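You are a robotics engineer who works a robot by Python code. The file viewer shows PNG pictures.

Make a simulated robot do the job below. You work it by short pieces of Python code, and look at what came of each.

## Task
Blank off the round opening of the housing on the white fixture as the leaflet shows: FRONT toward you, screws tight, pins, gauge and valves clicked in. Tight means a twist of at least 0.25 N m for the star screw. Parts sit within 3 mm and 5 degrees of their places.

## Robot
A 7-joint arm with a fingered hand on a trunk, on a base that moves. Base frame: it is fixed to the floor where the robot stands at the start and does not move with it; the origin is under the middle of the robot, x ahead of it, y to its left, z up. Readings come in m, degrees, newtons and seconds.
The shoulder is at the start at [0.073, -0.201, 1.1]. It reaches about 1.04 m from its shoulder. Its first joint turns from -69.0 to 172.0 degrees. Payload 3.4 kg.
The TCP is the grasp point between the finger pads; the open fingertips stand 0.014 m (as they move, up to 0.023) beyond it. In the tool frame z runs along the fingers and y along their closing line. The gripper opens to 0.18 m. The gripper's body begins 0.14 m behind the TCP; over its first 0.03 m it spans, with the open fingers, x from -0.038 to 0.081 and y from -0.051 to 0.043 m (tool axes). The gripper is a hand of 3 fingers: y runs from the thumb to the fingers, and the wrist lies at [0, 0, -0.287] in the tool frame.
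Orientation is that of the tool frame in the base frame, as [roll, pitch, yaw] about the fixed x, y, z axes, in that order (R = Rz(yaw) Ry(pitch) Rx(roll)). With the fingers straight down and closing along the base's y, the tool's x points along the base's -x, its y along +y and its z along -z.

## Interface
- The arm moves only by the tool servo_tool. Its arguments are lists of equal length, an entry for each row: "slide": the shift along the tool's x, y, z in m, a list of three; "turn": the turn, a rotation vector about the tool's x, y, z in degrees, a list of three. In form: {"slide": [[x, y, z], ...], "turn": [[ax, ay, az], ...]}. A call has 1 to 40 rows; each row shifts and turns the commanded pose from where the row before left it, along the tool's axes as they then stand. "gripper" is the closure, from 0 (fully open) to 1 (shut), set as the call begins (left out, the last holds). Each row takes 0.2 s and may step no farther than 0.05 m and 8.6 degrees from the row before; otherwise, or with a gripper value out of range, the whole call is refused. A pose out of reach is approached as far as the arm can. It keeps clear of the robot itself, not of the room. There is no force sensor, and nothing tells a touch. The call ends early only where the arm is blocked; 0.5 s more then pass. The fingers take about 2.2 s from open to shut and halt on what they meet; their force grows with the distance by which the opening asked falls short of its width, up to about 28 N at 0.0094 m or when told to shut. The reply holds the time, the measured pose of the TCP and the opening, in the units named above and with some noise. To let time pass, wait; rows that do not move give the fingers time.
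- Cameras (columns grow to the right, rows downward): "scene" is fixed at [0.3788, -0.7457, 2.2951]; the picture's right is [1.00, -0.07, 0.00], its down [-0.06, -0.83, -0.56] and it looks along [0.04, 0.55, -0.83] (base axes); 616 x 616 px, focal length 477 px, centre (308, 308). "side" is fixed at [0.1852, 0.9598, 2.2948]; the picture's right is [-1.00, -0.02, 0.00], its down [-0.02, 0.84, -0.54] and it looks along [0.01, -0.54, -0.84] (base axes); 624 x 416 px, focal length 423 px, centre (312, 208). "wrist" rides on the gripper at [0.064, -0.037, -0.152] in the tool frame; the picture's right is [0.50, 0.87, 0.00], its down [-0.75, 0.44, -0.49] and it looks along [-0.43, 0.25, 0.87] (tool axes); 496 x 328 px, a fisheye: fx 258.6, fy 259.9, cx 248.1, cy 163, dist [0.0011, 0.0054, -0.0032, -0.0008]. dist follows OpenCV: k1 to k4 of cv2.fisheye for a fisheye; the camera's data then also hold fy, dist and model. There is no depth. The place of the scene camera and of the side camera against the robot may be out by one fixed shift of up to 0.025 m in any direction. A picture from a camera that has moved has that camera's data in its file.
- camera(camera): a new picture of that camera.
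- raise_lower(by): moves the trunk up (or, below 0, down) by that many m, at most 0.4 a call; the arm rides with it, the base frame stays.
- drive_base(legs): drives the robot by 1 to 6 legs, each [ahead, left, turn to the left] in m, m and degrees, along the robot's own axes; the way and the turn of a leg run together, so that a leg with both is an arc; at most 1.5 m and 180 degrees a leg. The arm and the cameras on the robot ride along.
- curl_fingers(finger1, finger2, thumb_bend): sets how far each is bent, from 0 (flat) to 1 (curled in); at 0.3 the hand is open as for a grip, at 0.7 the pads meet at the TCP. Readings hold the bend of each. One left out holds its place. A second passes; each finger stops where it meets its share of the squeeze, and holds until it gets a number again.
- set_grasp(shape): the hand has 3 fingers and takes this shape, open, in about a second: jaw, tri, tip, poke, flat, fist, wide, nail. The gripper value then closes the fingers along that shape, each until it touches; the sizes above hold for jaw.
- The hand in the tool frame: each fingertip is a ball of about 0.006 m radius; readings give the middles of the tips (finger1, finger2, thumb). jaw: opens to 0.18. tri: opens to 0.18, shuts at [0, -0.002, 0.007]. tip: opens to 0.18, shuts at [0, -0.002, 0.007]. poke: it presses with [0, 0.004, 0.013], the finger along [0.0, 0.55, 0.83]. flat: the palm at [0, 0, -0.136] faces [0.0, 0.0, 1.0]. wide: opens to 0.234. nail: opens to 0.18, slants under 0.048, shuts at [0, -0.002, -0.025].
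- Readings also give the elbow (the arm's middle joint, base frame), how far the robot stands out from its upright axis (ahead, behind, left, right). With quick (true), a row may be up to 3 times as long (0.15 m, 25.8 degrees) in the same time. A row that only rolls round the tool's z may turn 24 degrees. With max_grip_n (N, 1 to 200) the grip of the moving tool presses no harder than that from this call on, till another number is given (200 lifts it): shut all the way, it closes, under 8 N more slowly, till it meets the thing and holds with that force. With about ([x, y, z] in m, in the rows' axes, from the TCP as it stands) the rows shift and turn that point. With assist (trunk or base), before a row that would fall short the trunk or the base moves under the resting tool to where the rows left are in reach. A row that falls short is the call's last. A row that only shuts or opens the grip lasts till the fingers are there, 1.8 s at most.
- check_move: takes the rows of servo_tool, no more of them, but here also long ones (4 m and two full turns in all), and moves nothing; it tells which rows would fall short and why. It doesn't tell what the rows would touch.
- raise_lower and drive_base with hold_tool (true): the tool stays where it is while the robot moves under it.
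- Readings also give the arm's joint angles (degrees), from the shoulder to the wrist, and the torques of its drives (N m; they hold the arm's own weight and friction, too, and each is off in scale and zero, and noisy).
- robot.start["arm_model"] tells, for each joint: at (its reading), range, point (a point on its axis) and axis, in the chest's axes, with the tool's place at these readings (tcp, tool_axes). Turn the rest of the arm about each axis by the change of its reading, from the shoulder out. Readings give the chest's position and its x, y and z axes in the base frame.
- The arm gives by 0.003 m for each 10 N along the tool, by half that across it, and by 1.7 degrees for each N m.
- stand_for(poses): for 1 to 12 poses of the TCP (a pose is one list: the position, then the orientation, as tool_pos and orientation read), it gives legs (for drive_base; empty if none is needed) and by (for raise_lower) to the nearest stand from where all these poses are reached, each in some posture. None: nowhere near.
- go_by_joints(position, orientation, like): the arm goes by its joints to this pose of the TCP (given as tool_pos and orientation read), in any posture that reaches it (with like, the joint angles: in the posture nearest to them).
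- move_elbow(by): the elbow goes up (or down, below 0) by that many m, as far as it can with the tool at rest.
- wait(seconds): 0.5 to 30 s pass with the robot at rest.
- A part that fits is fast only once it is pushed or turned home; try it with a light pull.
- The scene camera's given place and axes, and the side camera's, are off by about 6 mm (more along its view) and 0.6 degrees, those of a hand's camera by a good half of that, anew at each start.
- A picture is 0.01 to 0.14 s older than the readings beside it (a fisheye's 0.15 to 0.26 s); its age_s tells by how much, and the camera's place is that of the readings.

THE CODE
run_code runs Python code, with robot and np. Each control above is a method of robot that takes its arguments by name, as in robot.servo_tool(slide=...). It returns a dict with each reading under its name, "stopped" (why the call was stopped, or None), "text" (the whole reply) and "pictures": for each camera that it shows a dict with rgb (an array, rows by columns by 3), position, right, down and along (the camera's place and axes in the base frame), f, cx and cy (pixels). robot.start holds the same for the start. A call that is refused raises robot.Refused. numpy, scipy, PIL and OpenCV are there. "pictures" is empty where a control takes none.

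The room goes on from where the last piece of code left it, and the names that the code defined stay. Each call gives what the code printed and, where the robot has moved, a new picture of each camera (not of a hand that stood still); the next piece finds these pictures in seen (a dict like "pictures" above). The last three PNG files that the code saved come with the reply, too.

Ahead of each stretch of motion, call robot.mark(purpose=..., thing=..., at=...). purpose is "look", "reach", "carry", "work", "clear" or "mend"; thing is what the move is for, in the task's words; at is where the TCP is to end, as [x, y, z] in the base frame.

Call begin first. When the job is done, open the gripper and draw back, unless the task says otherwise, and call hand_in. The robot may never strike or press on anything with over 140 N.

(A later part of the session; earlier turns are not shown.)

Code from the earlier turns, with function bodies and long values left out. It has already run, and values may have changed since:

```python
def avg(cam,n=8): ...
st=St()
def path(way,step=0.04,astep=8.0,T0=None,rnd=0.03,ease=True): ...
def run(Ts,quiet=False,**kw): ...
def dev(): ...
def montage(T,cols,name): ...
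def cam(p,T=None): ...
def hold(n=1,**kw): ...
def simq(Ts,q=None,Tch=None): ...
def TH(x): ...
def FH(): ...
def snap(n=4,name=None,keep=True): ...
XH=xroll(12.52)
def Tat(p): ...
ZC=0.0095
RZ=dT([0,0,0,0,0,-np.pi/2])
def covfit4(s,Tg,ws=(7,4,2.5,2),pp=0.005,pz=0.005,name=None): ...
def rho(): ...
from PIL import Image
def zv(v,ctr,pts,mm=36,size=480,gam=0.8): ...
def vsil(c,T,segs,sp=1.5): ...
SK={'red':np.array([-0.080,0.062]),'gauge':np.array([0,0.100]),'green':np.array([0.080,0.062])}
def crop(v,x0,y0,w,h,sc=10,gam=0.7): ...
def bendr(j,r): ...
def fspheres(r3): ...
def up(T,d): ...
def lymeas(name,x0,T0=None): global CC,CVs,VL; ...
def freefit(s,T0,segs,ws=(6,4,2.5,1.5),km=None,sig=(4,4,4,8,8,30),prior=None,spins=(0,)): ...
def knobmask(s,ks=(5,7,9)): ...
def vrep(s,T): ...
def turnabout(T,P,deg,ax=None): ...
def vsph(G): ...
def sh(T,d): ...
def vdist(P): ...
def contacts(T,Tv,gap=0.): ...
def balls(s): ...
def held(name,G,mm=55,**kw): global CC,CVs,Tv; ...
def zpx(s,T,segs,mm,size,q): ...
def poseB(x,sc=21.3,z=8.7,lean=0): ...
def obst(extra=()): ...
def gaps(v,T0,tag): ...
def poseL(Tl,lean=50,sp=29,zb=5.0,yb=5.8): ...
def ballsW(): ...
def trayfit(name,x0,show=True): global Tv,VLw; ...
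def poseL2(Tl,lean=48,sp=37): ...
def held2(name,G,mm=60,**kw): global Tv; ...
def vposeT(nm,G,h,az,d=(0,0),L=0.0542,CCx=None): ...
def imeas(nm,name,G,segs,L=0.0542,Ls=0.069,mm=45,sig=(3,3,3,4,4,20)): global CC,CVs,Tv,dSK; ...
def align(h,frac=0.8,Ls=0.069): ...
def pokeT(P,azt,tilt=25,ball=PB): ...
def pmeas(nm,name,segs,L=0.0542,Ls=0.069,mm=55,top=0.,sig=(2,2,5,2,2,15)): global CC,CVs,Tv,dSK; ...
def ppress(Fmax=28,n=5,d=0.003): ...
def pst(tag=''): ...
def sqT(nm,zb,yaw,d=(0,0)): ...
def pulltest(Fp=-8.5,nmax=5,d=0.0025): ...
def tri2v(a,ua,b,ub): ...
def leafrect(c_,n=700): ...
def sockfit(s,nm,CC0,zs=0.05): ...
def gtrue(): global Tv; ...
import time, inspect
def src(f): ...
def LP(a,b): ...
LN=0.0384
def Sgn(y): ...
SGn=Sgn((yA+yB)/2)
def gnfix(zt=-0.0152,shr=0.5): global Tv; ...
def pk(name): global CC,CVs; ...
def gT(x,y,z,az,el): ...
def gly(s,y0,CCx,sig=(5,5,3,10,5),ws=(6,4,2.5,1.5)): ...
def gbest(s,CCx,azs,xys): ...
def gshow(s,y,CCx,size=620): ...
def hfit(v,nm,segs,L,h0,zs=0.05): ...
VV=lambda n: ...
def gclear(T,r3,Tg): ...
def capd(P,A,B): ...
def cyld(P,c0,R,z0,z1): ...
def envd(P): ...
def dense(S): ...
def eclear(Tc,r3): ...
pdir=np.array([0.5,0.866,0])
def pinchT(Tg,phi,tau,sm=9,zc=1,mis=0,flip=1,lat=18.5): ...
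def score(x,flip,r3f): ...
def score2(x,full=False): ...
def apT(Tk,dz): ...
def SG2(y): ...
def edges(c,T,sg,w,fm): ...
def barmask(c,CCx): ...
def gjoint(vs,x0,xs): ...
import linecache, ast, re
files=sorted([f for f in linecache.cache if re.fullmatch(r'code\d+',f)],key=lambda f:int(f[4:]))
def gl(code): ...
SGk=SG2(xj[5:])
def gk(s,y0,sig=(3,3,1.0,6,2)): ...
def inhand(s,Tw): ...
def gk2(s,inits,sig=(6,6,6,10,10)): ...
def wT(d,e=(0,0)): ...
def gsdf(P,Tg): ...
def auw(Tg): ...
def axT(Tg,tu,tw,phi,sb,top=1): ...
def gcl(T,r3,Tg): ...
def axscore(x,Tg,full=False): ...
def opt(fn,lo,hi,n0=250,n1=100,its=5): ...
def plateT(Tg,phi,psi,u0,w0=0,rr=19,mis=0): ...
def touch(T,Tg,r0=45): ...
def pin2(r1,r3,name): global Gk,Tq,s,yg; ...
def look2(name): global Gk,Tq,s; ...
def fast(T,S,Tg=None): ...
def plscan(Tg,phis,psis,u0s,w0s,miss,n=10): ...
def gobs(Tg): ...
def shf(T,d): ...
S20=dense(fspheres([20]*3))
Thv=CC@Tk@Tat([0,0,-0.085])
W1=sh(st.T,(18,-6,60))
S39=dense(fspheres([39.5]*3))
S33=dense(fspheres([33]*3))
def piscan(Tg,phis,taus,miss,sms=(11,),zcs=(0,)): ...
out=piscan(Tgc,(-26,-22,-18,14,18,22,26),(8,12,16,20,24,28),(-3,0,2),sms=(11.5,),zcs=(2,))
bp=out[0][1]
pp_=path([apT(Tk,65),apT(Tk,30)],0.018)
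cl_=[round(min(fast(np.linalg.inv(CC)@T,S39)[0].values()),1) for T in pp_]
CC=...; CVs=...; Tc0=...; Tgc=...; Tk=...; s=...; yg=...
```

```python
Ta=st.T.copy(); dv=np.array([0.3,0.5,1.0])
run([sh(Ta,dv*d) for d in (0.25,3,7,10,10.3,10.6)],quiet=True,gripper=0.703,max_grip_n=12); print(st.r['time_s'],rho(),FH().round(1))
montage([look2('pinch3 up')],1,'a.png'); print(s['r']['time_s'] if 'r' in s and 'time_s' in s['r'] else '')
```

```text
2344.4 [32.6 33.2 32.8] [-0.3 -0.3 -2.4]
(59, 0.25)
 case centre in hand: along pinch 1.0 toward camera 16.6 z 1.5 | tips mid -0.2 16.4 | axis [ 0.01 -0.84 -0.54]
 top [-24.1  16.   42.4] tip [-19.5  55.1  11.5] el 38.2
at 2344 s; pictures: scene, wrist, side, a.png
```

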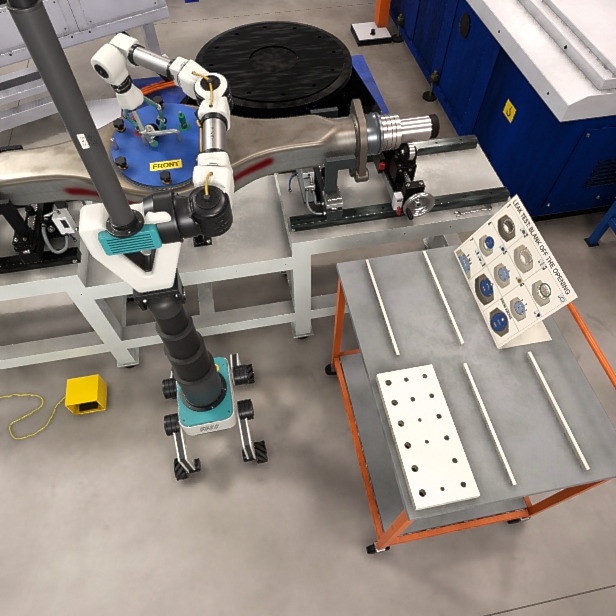

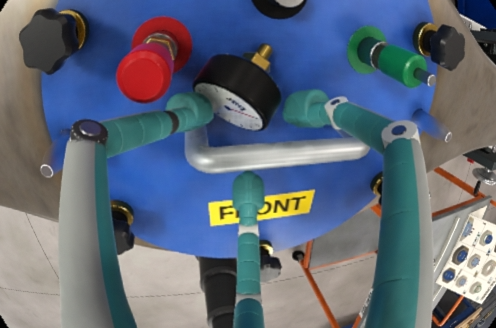

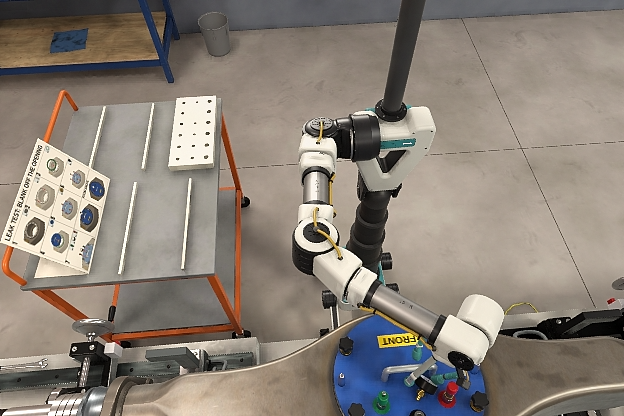

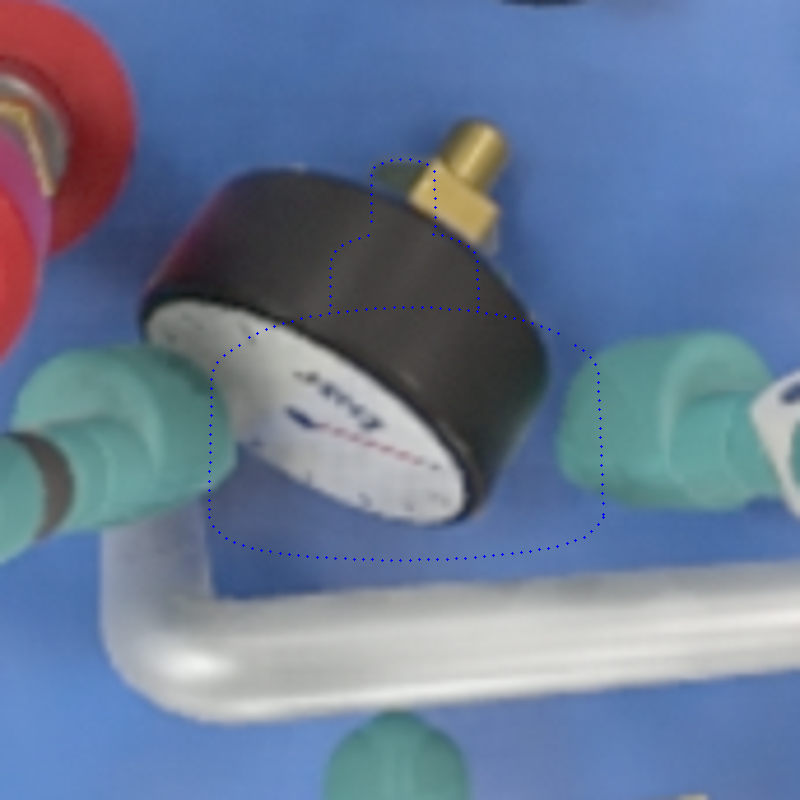

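```python
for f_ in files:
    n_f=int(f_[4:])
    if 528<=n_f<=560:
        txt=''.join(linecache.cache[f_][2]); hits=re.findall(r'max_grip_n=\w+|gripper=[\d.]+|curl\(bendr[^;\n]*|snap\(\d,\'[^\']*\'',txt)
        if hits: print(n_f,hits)
s=snap(3,'gauge ly13'); CVs=covfit4(s,CVs,pp=0.004,pz=0.0003); CC=CVs@RZ
yg=gk2(s,[(x,y,z,az,34) for x,y,z,az in ((-38,26,33,-130),(-40,30,33,-138),(-35,30,38,-130))],sig=(5,5,3,10,5)); Tgc=gT(*yg); Tq=CC@Tgc; print(gobs(Tgc),eclear(np.linalg.inv(CC)@st.T,rho()),FH().round(1),st.r['time_s'],s['r'].get('time_s'))
P=vsil(cam(s),Tq,SGk,2.0)[0]@Tq[:3,:3].T+Tq[:3,3]; ctr=(Tq@[0,0,-0.015,1])[:3]; sd=avg('side',3)
montage([zv(s,ctr,P,55,900,0.6),crop(sd,385,345,75,71,12,0.7).repeat(1,0) if False else crop(sd,380,341,75,75,12,0.7)],2,'a.png'); print(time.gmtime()[3:6])
```

```text
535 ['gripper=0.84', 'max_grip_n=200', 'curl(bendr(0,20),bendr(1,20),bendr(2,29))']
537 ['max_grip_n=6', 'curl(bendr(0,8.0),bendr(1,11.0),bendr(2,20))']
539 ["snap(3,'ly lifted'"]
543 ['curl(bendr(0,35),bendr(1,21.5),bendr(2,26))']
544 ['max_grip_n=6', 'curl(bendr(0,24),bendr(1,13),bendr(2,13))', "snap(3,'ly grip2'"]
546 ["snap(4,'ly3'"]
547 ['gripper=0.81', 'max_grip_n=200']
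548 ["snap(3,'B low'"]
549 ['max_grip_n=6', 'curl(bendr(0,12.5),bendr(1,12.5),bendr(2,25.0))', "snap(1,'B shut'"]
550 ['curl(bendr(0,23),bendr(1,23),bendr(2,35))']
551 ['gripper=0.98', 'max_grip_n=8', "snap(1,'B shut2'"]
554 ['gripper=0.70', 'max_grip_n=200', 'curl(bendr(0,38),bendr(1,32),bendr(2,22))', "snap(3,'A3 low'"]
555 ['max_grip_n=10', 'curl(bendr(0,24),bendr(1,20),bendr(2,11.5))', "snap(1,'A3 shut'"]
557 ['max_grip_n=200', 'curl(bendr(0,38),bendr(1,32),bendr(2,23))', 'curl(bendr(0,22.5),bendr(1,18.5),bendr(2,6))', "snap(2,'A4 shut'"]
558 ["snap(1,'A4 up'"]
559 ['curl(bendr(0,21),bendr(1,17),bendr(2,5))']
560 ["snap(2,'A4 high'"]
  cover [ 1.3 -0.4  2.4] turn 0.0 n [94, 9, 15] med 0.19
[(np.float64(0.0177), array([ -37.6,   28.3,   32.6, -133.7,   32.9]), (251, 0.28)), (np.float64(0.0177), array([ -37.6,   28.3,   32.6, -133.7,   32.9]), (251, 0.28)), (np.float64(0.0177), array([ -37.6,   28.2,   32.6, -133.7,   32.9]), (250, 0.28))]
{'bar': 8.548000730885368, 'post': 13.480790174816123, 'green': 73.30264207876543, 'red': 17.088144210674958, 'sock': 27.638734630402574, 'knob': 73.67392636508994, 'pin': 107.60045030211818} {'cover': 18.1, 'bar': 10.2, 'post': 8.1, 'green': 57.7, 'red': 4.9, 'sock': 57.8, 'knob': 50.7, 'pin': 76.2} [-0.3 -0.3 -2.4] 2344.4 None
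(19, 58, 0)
at 2344 s; pictures: a.png
```

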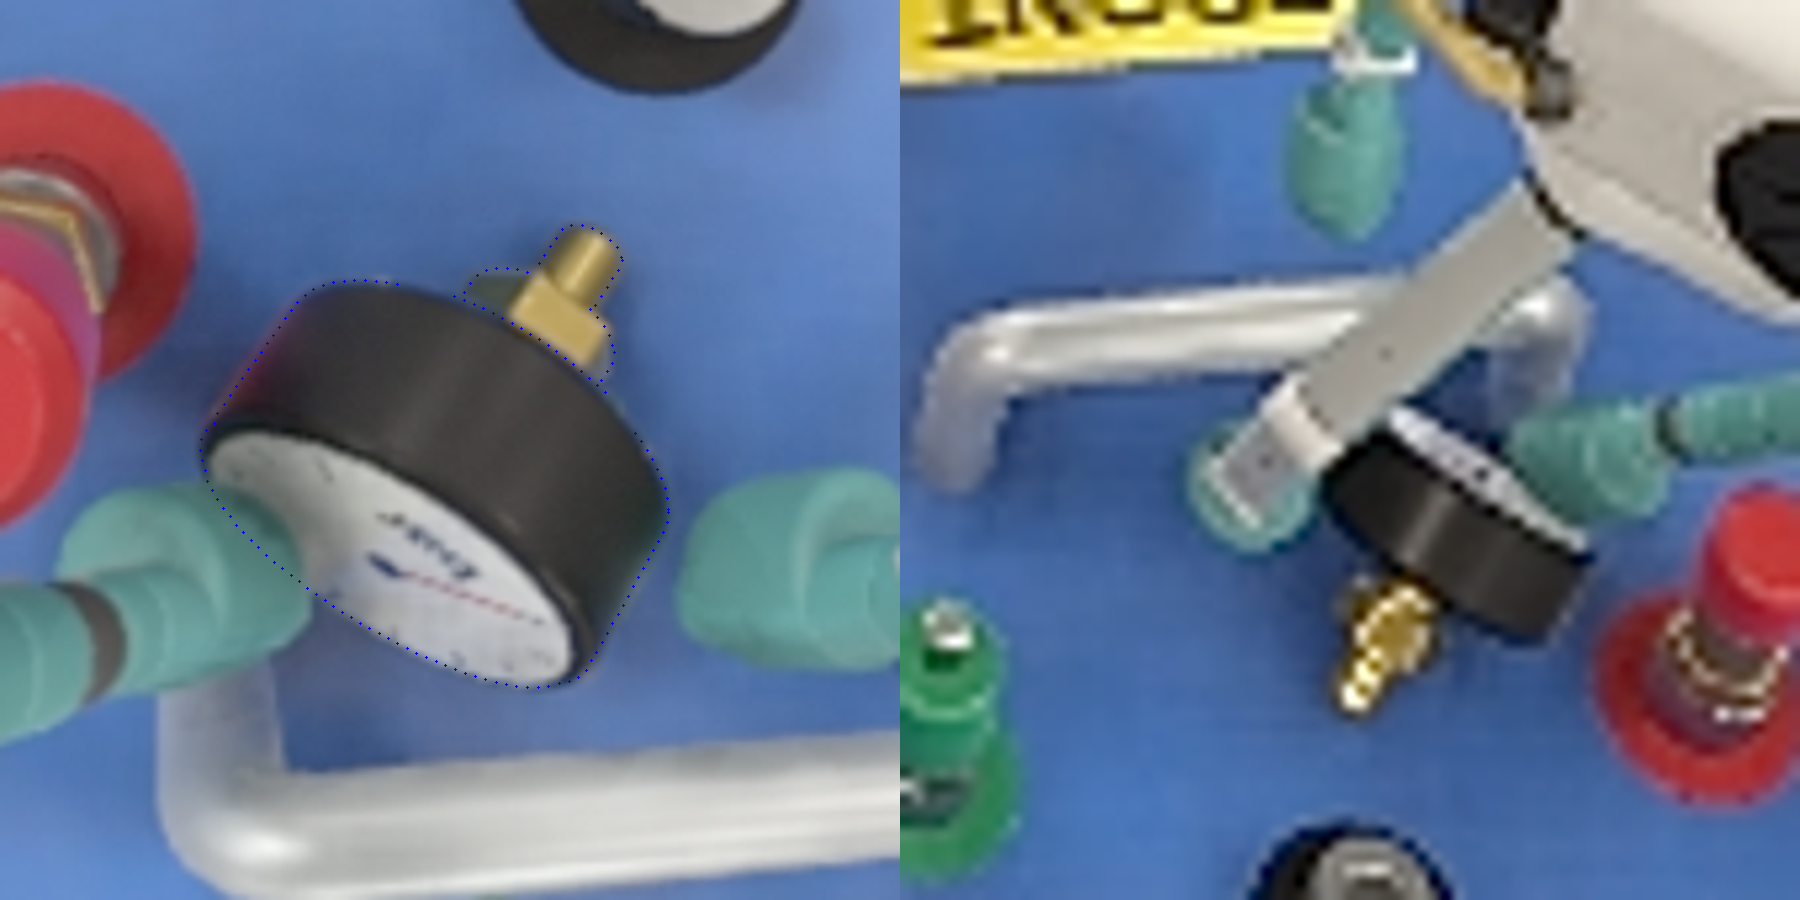

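```python
Tc0=np.linalg.inv(CC)@s['T']; a,u,w=auw(Tgc)
for r in (33,26,20,16):
    S=fspheres([33,65,r]); P=S[:,:3]@Tc0[:3,:3].T+Tc0[:3,3]*1000; d=gsdf(P,Tgc).min(0)-S[:,3]; L=(P[30]-Tgc[:3,3]*1000); print(r,'ball a,u,w',np.round([L@a,L@u,L@w],1),'gaps',d[30:35].round(1),'f1',d[:6].min().round(1),{k_:v for k_,v in eclear(Tc0,[33,65,r]).items() if v<14})
for az in (45,60,75):
    dv=np.r_[np.cos(np.radians(az)),np.sin(np.radians(az)),0]; print(az,[{k_:v for k_,v in eclear(shf(Tc0,dv*d),[33,70,20]).items() if v<9} for d in (8,16,24)],gobs(shf(Tgc,dv*22))['sock'])
```

```text
33 ball a,u,w [  8.9 -15.8  -5.9] gaps [ 0.5  1.8  3.5  4.9 14.5] f1 4.5 {'bar': 10.4, 'post': 8.2, 'red': 4.8}
26 ball a,u,w [  8.2 -13.5   0.7] gaps [-0.2  1.1  2.8  4.3 13.9] f1 4.5 {'bar': 7.1, 'post': 5.1, 'red': 5.9}
20 ball a,u,w [  7.7 -11.6   6.4] gaps [-0.7  0.6  2.3  3.8 13.4] f1 4.5 {'bar': 3.5, 'post': 2.9, 'red': 6.8}
16 ball a,u,w [  7.4 -10.2  10.1] gaps [-1.   0.3  2.   3.4 13. ] f1 4.5 {'bar': 1.4, 'post': 1.7, 'red': 7.5}
45 [{'bar': 8.8, 'red': 2.4}, {'red': 0.1}, {'red': 0.1}] 11.229352188334687
60 [{'red': 1.3}, {'red': -3.2}, {'red': -4.2}] 7.229870984687739
75 [{'red': 0.3}, {'red': -4.4}, {'red': -8.1}] 5.638767273167762
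at 2344 s; pictures: none, as the robot has not moved
```

```python
for az in (40,35,30,25,20):
    dv=np.r_[np.cos(np.radians(az)),np.sin(np.radians(az)),0.15]; cl_=[min(eclear(shf(Tc0,dv*d),[33,65,28]).values()) for d in (6,12,18,25)]; print(az,cl_)
    if min(cl_)>=3.5: break
robot.mark(purpose='mend',thing='gauge',at=[round(float(x),3) for x in sh(st.T,dv*25)[:3,3]])
run([sh(st.T,(0.3,0,0))],quiet=True,max_grip_n=200)
st.r=robot.curl_fingers(finger2=0.44); st.r=robot.curl_fingers(thumb_bend=bendr(2,28)); print(rho())
Ta=st.T.copy(); run([sh(Ta,dv*d) for d in (3,7,11,15,19,22,25,25,25)],quiet=True); print(FH().round(1),rho())
s=snap(2,'gauge pushed'); CVs=covfit4(s,CVs,pp=0.004,pz=0.0003); CC=CVs@RZ
yg=gk2(s,[(x,y,32.5,az,33.5) for x,y,az in ((-22,42,-134),(-18,38,-122),(-25,45,-145),(-12,32,-110))],sig=(5,5,0.3,10,0.7)); Tgc=gT(*yg); Tq=CC@Tgc; print(gobs(Tgc))
P=vsil(cam(s),Tq,SGk,2.0)[0]@Tq[:3,:3].T+Tq[:3,3]; ctr=(Tq@[0,0,-0.015,1])[:3]
montage([zv(s,ctr,P,55,800,0.6),zv(s,ctr,None,100,800,0.6)],2,'a.png')
```

```text
40 [1.3, -1.5, -2.0, -0.6]
35 [1.6, -0.7, -1.0, 0.8]
30 [2.1, 0.2, 0.2, 2.3]
25 [2.5, 1.1, 1.5, 3.8]
20 [3.0, 2.0, 2.8, 4.6]
[32.6 64.1 27.1]
[-0.7 -0.4 -0.2] [32.6 64.1 27.1]
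  cover [0.3 1.  0.2] turn -0.0 n [105, 13, 14] med 0.18
[(np.float64(0.0171), array([ -17.1,   34.9,   32.2, -134.2,   33.4]), (232, 0.26)), (np.float64(0.0171), array([ -17.1,   34.9,   32.2, -134.1,   33.3]), (230, 0.26)), (np.float64(0.0172), array([ -17.1,   34.9,   32.2, -134.2,   33.3]), (229, 0.26))]
{'bar': 14.129281103486234, 'post': 32.37650931828703, 'green': 52.54733460010621, 'red': 32.161720562738644, 'sock': 21.539166027908784, 'knob': 78.06274027989811, 'pin': 129.15361585863442}
at 2349 s; pictures: scene, wrist, side, a.png
```

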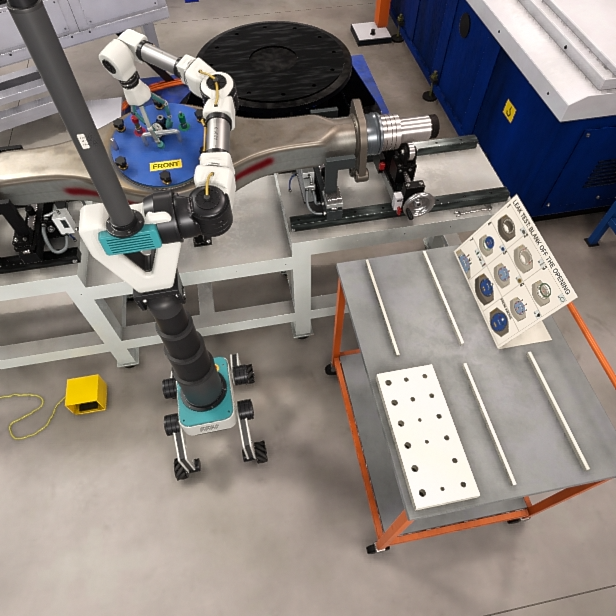

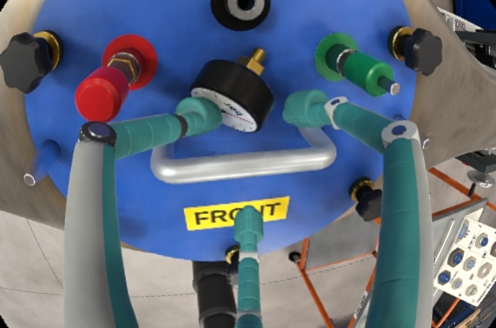

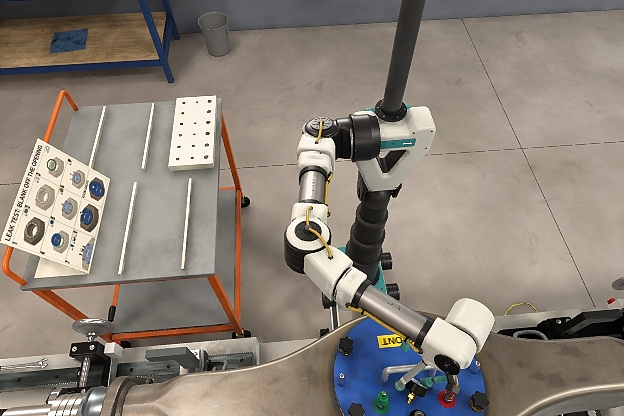

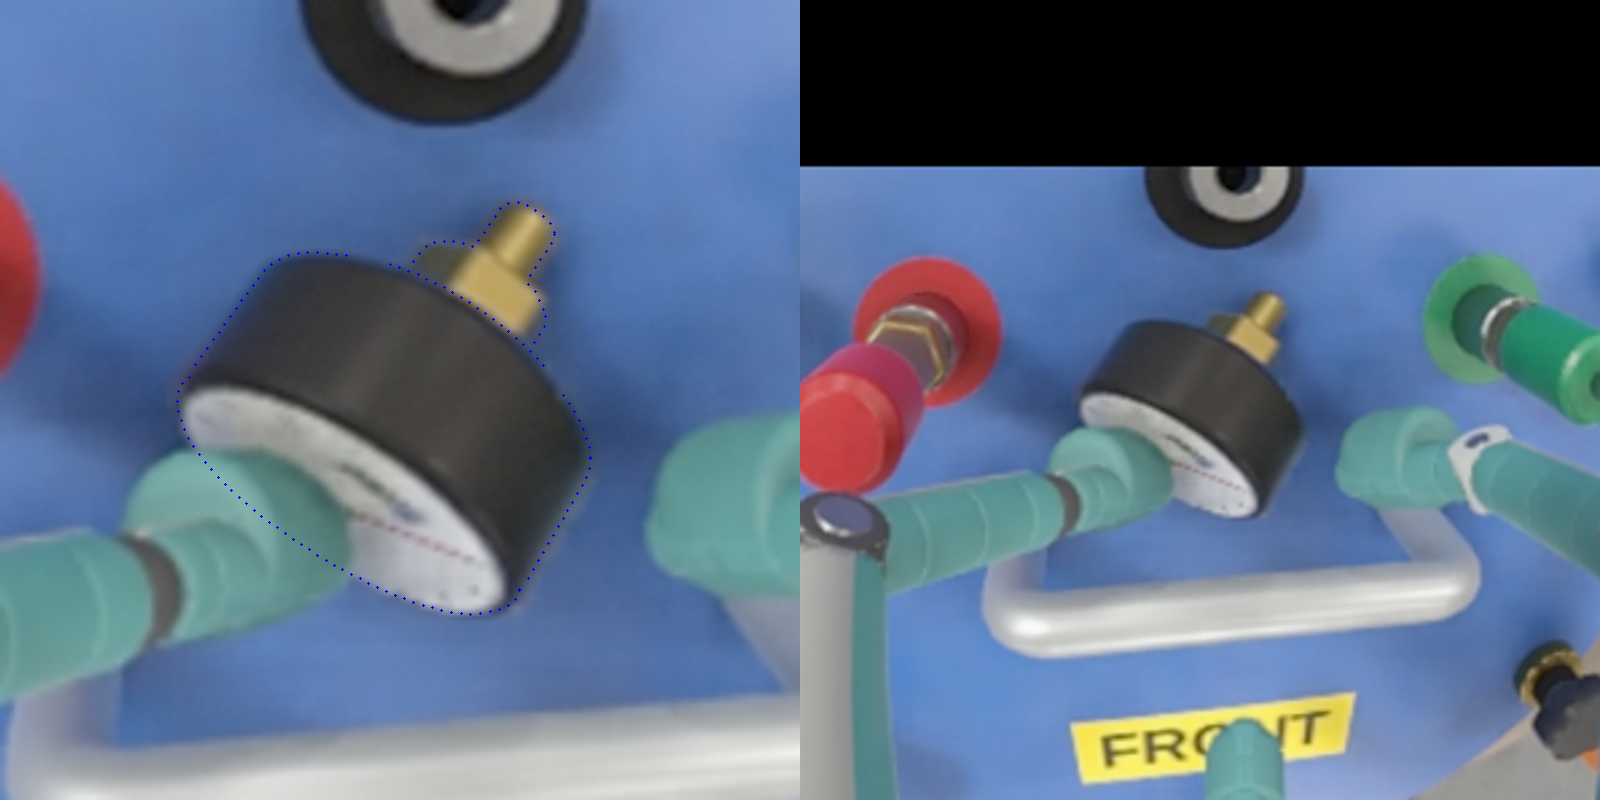

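```python
Tc0=np.linalg.inv(CC)@st.T; Tpl=plateT(Tgc,0,0,0,rr=20.5); Thv=CC@Tpl@Tat([0,0,-0.075]); W0=sh(st.T,(-1,-1,8)); W1=sh(st.T,(3,2,55))
pp_=path([W0,W1,up(Thv,0.01),Thv],0.02); Sx=dense(fspheres([33,64,27])); cl_=[round(min(fast(np.linalg.inv(CC)@T,Sx)[0].values()),1) for T in pp_]; print(cl_,[round(fast(np.linalg.inv(CC)@T,Sx,Tgc)[1],1) for T in pp_],simq(pp_)[:,[3,5,7]].round().T)
if min(cl_)>3:
    robot.mark(purpose='mend',thing='gauge',at=[round(float(x),3) for x in (CC@Tpl)[:3,3]])
    run(pp_,quiet=True); hold(3,gripper=0.745,quiet=True); print(rho())
    s=snap(3,'gauge ly14'); CVs=covfit4(s,CVs,pp=0.004,pz=0.0003); CC=CVs@RZ; print((np.linalg.inv(TH(XH))@CC)[:3,3]*1000)
    yg=gk2(s,[(x,y,32.3,az,33.5) for x,y,az in ((-17,35,-134),(-10,29,-123),(-2,25,-112),(7,22,-101))],sig=(5,5,0.2,10,0.5)); Tgc=gT(*yg); Tq=CC@Tgc; print(gobs(Tgc))
    P=vsil(cam(s),Tq,SGk,2.0)[0]@Tq[:3,:3].T+Tq[:3,3]; ctr=(Tq@[0,0,-0.015,1])[:3]
    montage([zv(s,ctr,P,55,800,0.6),zv(s,ctr,None,100,800,0.6)],2,'a.png')
    S27=dense(fspheres([29]*3)); out=plscan(Tgc,(-20,-10,0,10),(-5,0,5),(-2,2,6),(0,),(0,))
    for o_ in out[:10]:
        T=plateT(Tgc,*o_[1][:4],rr=20.5,mis=o_[1][4]); q=simq(path([CC@T])); print(o_,(-T[:3,2]).round(2),q[-1,[3,5,7]].round())
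```

```text
[12.7, 16.7, 28.0, 38.9, 39.2, 33.2, 28.0, 23.7, 20.2, 17.7, 14.1, 7.8] [4.0, 12.9, 22.7, 28.1, 26.3, 27.6, 31.7, 37.5, 43.5, 49.4, 52.8, 47.3] [[ 64.  64.  64.  61.  55.  48.  42.  36.  29.  22.  15.  15.]
 [100. 102. 103. 104. 105. 106. 107. 107. 108. 109. 110. 109.]
 [  0.   0.   0.   0.   0.   0.   0.   0.   0.   0.   0.   0.]]
[28.8 28.9 29.1]
  cover [ 1.9 -2.3  1.5] turn 0.01 n [102, 15, 9] med 0.14
[ 2.3385  1.8567 10.9775]
[(np.float64(0.014), array([ -10.5,   29.5,   31.5, -130.4,   33.6]), (166, 0.18)), (np.float64(0.0156), array([ -11.5,   28.7,   30.5, -130.7,   33.3]), (165, 0.2)), (np.float64(0.0156), array([ -11.4,   28.8,   30.5, -130.6,   33.3]), (165, 0.2))]
{'bar': 11.103947910352536, 'post': 33.65169070589288, 'green': 47.976652519356776, 'red': 39.93063026252601, 'sock': 26.50197901604276, 'knob': 82.29251608464384, 'pin': 133.20705113585282}
(4.5, (-20, 0, 6, 0, 0), 4.0, {'cover': 5.9, 'bar': 5.3, 'green': 4.5}) [0.6  0.17 0.78] [62. 82.  0.]
(2.8, (-20, 5, 6, 0, 0), 3.9, {'cover': 6.2, 'bar': 2.8}) [0.55 0.12 0.83] [67. 79.  0.]
(2.7, (-20, 0, 2, 0, 0), 4.0, {'cover': 2.7, 'bar': 3.3, 'green': 5.2}) [0.6  0.17 0.78] [62. 82.  0.]
(2.5, (-10, 5, 2, 0, 0), 3.9, {'cover': 6.6, 'bar': 2.8, 'green': 2.5, 'sock': 6.3}) [0.44 0.25 0.87] [56. 89.  0.]
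(2.1, (-10, 5, 6, 0, 0), 3.9, {'bar': 5.1, 'green': 2.1}) [0.44 0.25 0.87] [56. 90.  0.]
(1.6, (-20, -5, 2, 0, 0), 2.2, {'cover': 2.4, 'bar': 5.8, 'green': 1.6, 'sock': 6.7}) [0.64 0.23 0.73] [56. 85.  0.]
(1.0, (-20, 5, 2, 0, 0), 3.9, {'cover': 3.0, 'bar': 1.0}) [0.55 0.12 0.83] [67. 79.  0.]
(0.9, (-10, 5, -2, 0, 0), 3.9, {'cover': 3.4, 'bar': 0.9, 'green': 2.4, 'sock': 4.9}) [0.44 0.25 0.87] [56. 89.  0.]
(0.8, (-20, -5, 6, 0, 0), 2.7, {'cover': 5.6, 'bar': 7.9, 'green': 0.8}) [0.64 0.23 0.73] [56. 86.  0.]
(-0.4, (-20, 0, -2, 0, 0), 4.0, {'cover': -0.4, 'bar': 1.6, 'green': 6.0, 'sock': 6.0}) [0.6  0.17 0.78] [62. 82.  0.]
at 2355 s; pictures: scene, wrist, side, a.png
```

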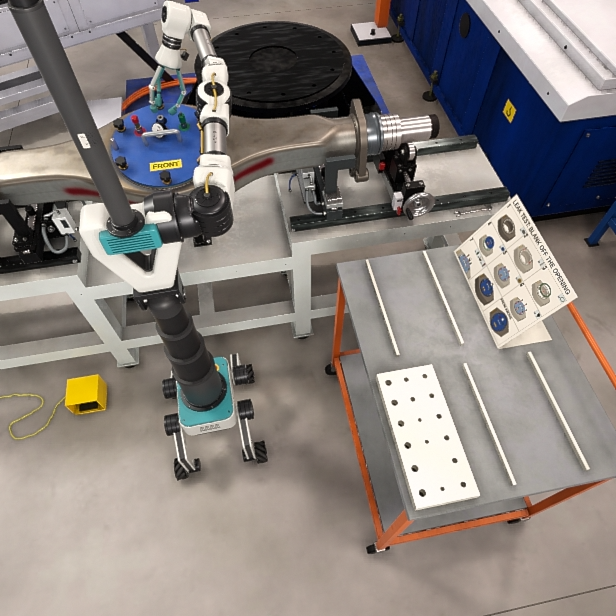

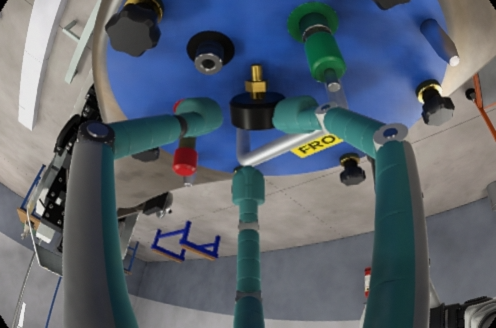

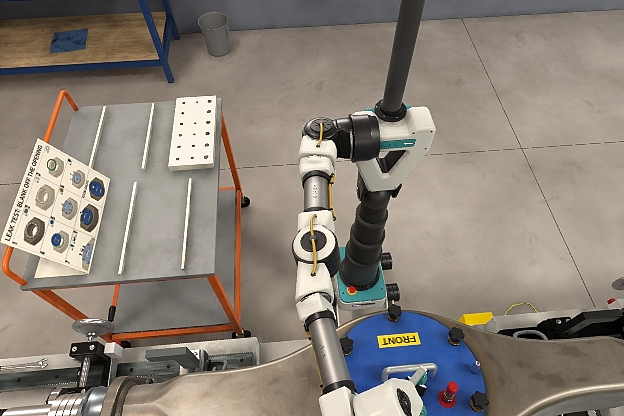

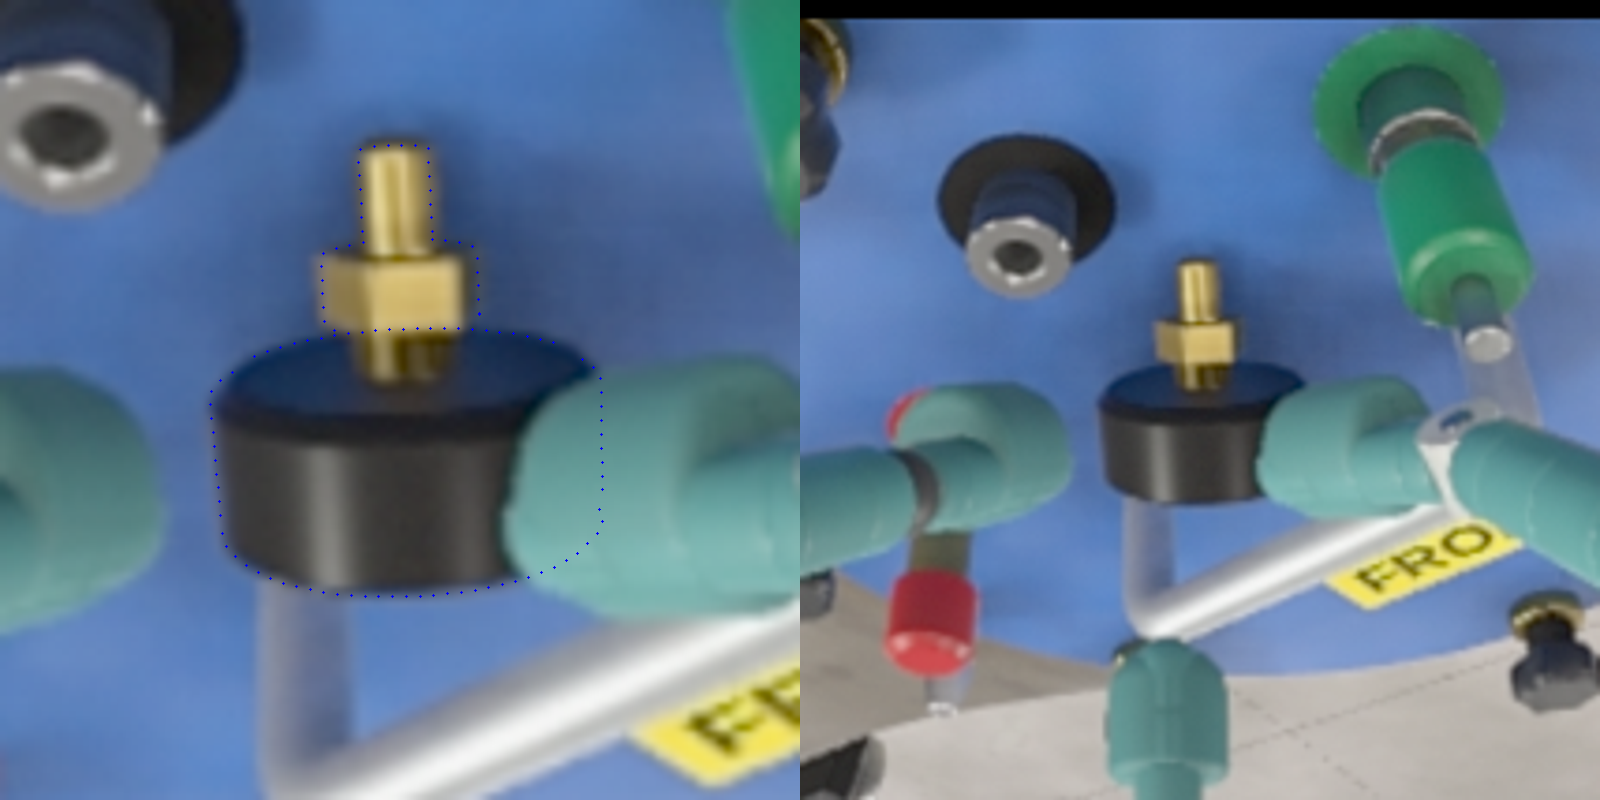

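```python
CC=TH(XH)@Tat([0.001,0.001,ZC+0.0008]); CVs=CC@np.linalg.inv(RZ); Tgc=gT(-9.8,30.5,32.2,-130.4,33.5)
S27=dense(fspheres([27]*3)); out=plscan(Tgc,(-18,-14,-10,-6),(-2,2,6),(0,3),(0,),(-6,-3,0))
for o_ in out[:6]: print(o_,(-plateT(Tgc,*o_[1][:4],rr=20.5,mis=o_[1][4])[:3,2]).round(2))
b=max(out[:12],key=lambda o:o[0]+0.08*o[1][0]-0.15*o[1][2]+0.1*o[1][4])[1]; print(b)
Tpl=plateT(Tgc,*b[:4],rr=20.5,mis=b[4]); print(touch(Tpl,Tgc))
pp_=path([up(CC@Tpl@Tat([0,0,-0.07]),0.008),CC@Tpl@Tat([0,0,-0.03])],0.018); cl_=[round(min(fast(np.linalg.inv(CC)@T,S27)[0].values()),1) for T in pp_]; print(cl_,simq(pp_)[:,[3,5,7]].round().T)
if min(cl_)>3:
    run(pp_+[pp_[-1]]*3,quiet=True,gripper=0.77,max_grip_n=200); tau0=np.array(st.r['joint torques']); print(rho())
    s=snap(3,'gauge ly15'); Tq=CC@Tgc
    P=vsil(cam(s),Tq,SGk,2.0)[0]@Tq[:3,:3].T+Tq[:3,3]; ctr=(Tq@[0,0,-0.015,1])[:3]
    Tf=freefit(s,Tq,SGk,sig=(2,2,2,3,3,0.1),ws=(4,2.5,1.5),km=barmask(cam(s),CC),prior=lambda T:[((np.linalg.inv(CC)@T)[2,3]-0.0322)/0.0001]); Tc=np.linalg.inv(CC)@Tf; print((Tc[:3,3]*1000).round(1),np.degrees(np.arctan2(Tc[1,2],Tc[0,2])).round(1),freefit.info)
    Tg2=CC@Tat(np.r_[SK['green'],0.018+LN+0.002]); P2=vsil(cam(s),Tg2,SGn,2.5)[0]@Tg2[:3,:3].T+Tg2[:3,3]
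    montage([zv(s,ctr,P,55,800,0.6),zv(s,ctr,P2,100,800,0.6)],2,'a.png')
```

```text
(5.0, (-18, 2, 3, 0, -3), 2.0, {'cover': 6.7, 'bar': 7.1, 'green': 5.9}) [0.56 0.18 0.81]
(4.7, (-18, 6, 3, 0, -3), 1.7, {'cover': 6.8, 'bar': 5.3}) [0.52 0.13 0.85]
(4.7, (-14, 6, 3, 0, -3), 1.7, {'bar': 6.0, 'green': 7.8}) [0.47 0.18 0.86]
(4.7, (-10, 6, 3, 0, -3), 1.7, {'bar': 6.7, 'green': 5.0, 'sock': 7.1}) [0.43 0.23 0.87]
(4.3, (-18, 2, 0, 0, -3), 1.9, {'cover': 4.3, 'bar': 5.8, 'green': 6.0, 'sock': 7.0}) [0.56 0.18 0.81]
(4.2, (-18, 6, 0, 0, -3), 1.2, {'cover': 4.4, 'bar': 4.2}) [0.52 0.13 0.85]
(-10, 6, 3, 0, -3)
[(24.5, 2, 0, [0.95, -0.1, -0.31]), (25.0, 0, 0, [-1.0, 0.0, 0.0]), (20.5, 2, 0, [1.0, -0.0, -0.0])]
[12.5, 14.4, 10.2, 9.7, 7.6, 7.5] [[ 33.  51.  53.  54.  55.  55.]
 [104.  96.  94.  93.  92.  91.]
 [  0.   0.   0.   0.   0.   0.]]
[27.6 27.1 26. ]
[-7.6 32.9 35.9] -130.2 (214, 0.16)
at 2357 s; pictures: scene, wrist, side, a.png
```

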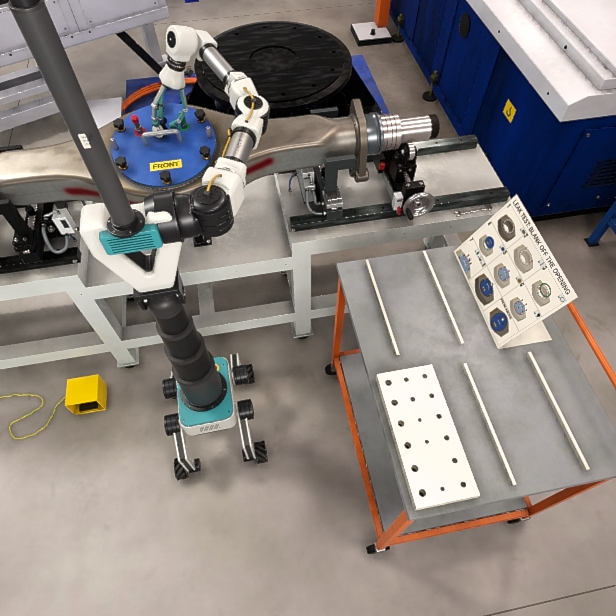

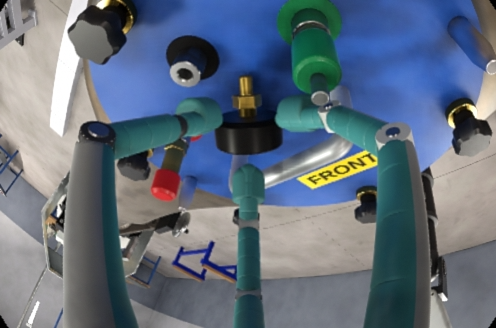

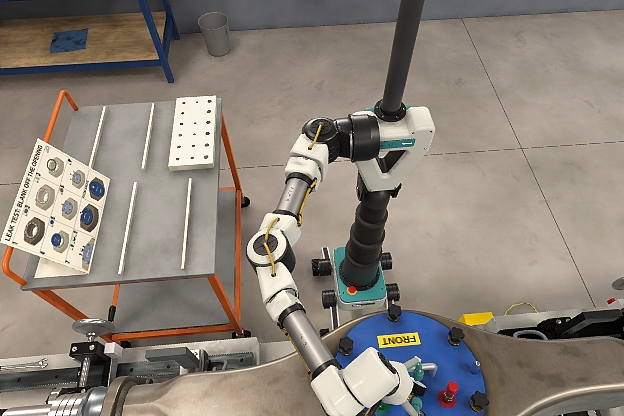

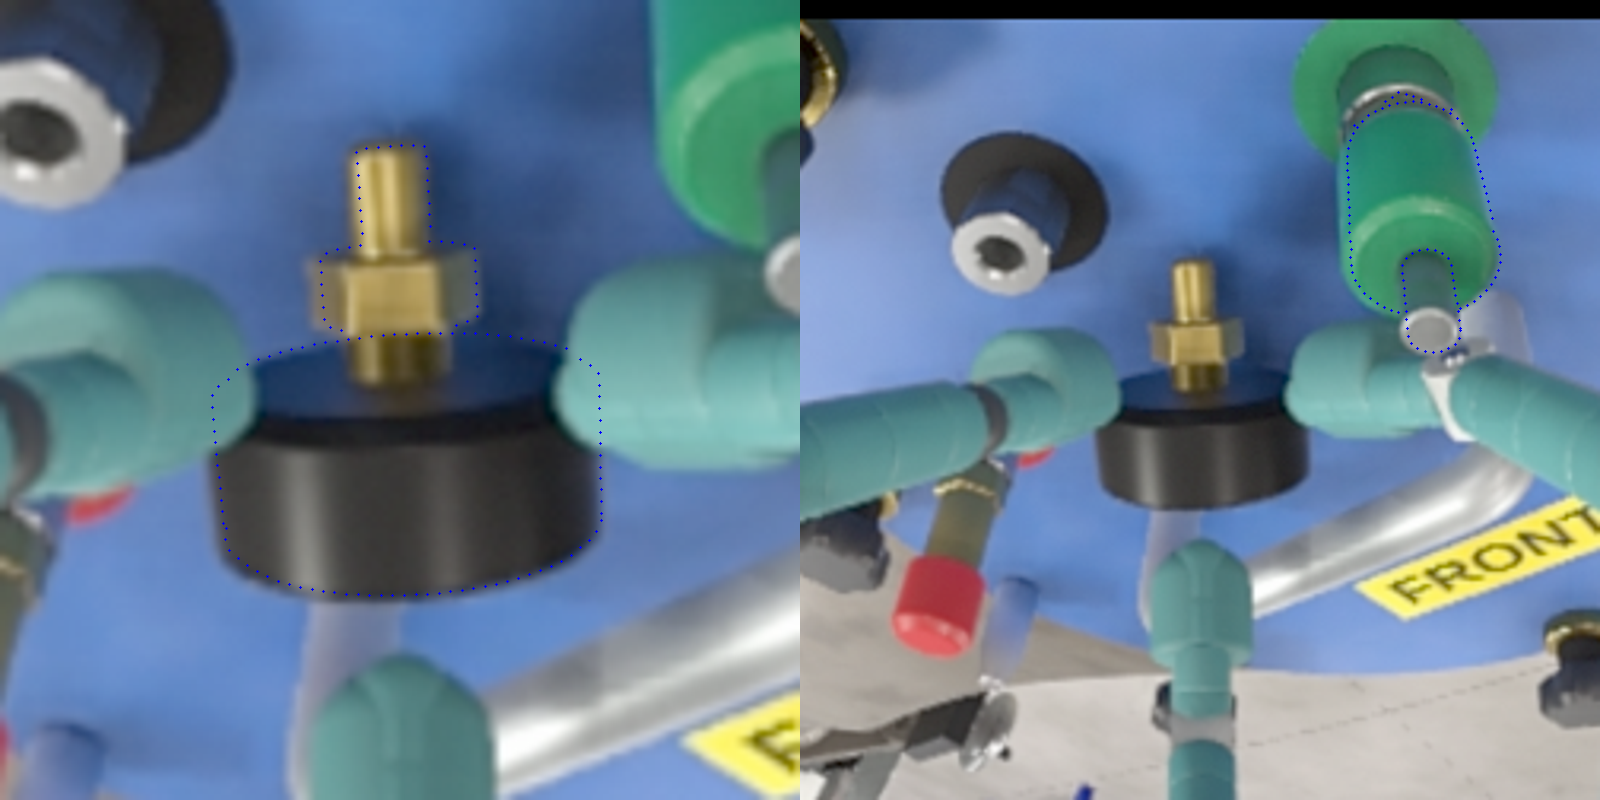

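```python
Tw=CC@Tpl@Tat(-pdir*0.0006); ok=True
for ds in ((24,17,12,12),(8,4,4),(1,-1.5,-1.5,-1.5)):
    run([Tw@Tat([0,0,-d/1000]) for d in ds],quiet=True); f=FH(); print(ds[-1],f.round(1),rho(),dev()[:3])
    if np.linalg.norm(f)>3: ok=False; break
s=snap(2,'plate2 in'); Tq=freefit(s,CC@Tgc,SGk,sig=(2,2,2,3,3,0.1),ws=(4,2.5,1.5),km=barmask(cam(s),CC)); Gk=inhand(s,Tq); print(freefit.info)
P=vsil(cam(s),Tq,SGk,2.0)[0]@Tq[:3,:3].T+Tq[:3,3]; ims=[zv(s,(Tq@[0,0,-0.015,1])[:3],P,55,800,0.6)]
Tc0=np.linalg.inv(CC)@st.T; S21=dense(fspheres([21]*3))
for dv in ((0,0,1),(0,0.2,1),(-0.3,0.2,1)):
    dv=np.array(dv); print(dv,[(round(min(fast(shf(Tc0,dv*d),S21)[0].values()),1),round(min(gobs(shf(Tgc,dv*d)).values()),1)) for d in (4,9,15,22,30,45)])
if ok:
    Ta=st.T.copy(); dv=np.array([-0.2,0.1,1.0])
    run([sh(Ta,dv*d) for d in (0.25,0.5,3,7,10,10.3,10.6)],quiet=True,gripper=0.84,max_grip_n=200); print(st.r['time_s'],rho(),FH().round(1))
    ims.append(look2('plate2 up'))
montage(ims,2,'a.png')
```

```text
12 [ 0.2 -0.7 -0.1] [27.6 27.1 26. ] [-0.84  3.36 -1.05]
4 [ 0.  -0.7 -0.3] [27.6 27.1 26. ] [-1.69  0.76 -1.31]
-1.5 [ 0.4 -0.5  0.2] [27.6 27.1 26. ] [-0.49  2.23 -2.34]
 case centre in hand: along pinch 2.3 toward camera -7.9 z 4.5 | tips mid 0.9 13.5 | axis [ 0.06 -0.99 -0.15]
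(254, 0.25)
[0 0 1] [(5.4, 9.6), (8.5, 6.9), (10.3, 4.6), (13.6, 2.8), (18.3, 2.5), (24.6, 9.2)]
[0.  0.2 1. ] [(4.8, 10.3), (7.1, 8.6), (7.6, 7.4), (10.0, 7.1), (13.9, 8.5), (23.3, 16.4)]
[-0.3  0.2  1. ] [(4.8, 10.3), (6.7, 8.6), (7.1, 7.4), (10.0, 7.1), (15.5, 8.5), (28.6, 16.4)]
2362.8 [19.  22.7 18.4] [ 1.1 -0.4  2.2]
(87, 0.24)
 case centre in hand: along pinch -1.7 toward camera -11.3 z 13.5 | tips mid -0.1 9.6 | axis [-0.07 -0.97 -0.23]
 top [-19.2  31.3  39.9] tip [ 8.3 56.4  6.6] el 41.8
at 2364 s; pictures: scene, wrist, side, a.png
```

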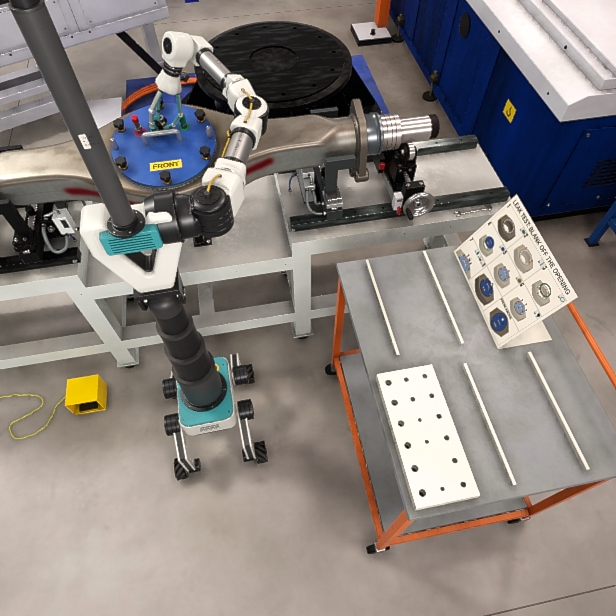

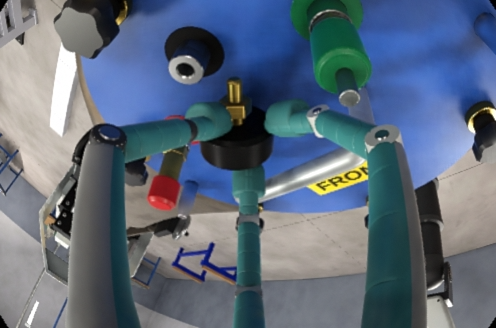

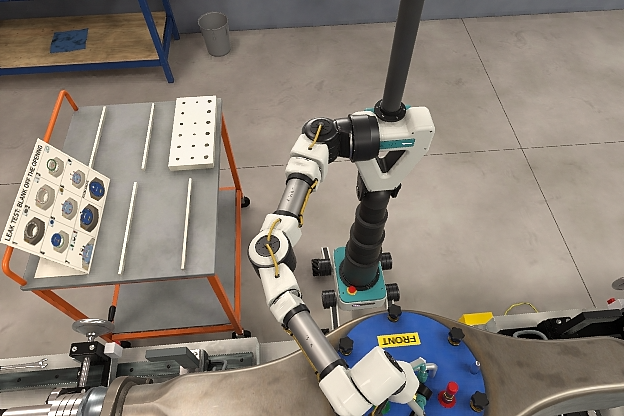

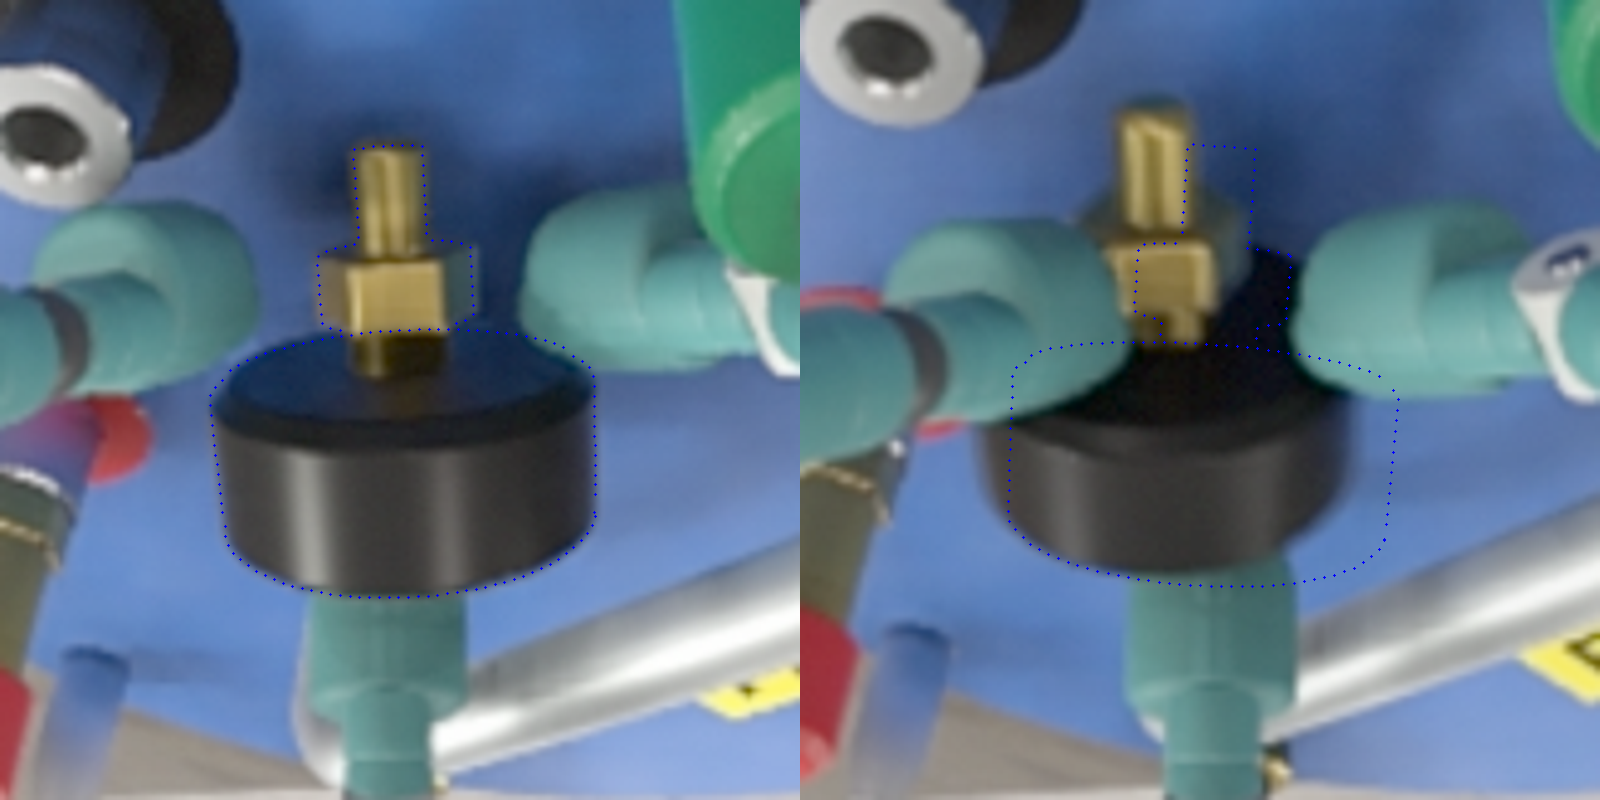

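```python
r_=robot.camera(camera='wrist'); print({k_:r_[k_] for k_ in r_ if k_ in('time_s','fingertips')})
s=snap(1,'plate2 after'); sd=avg('side',1); sc=avg('scene',1)
montage([crop(s,165,60,150,150,6,0.55),crop(sd,375,341,75,75,12,0.7)],2,'a.png'); Image.fromarray(crop(sc,115,90,100,80,10,0.7)).save('b.png'); print(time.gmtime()[3:6])
```

```text
{}
(20, 5, 43)
at 2367 s; pictures: a.png, b.png
```

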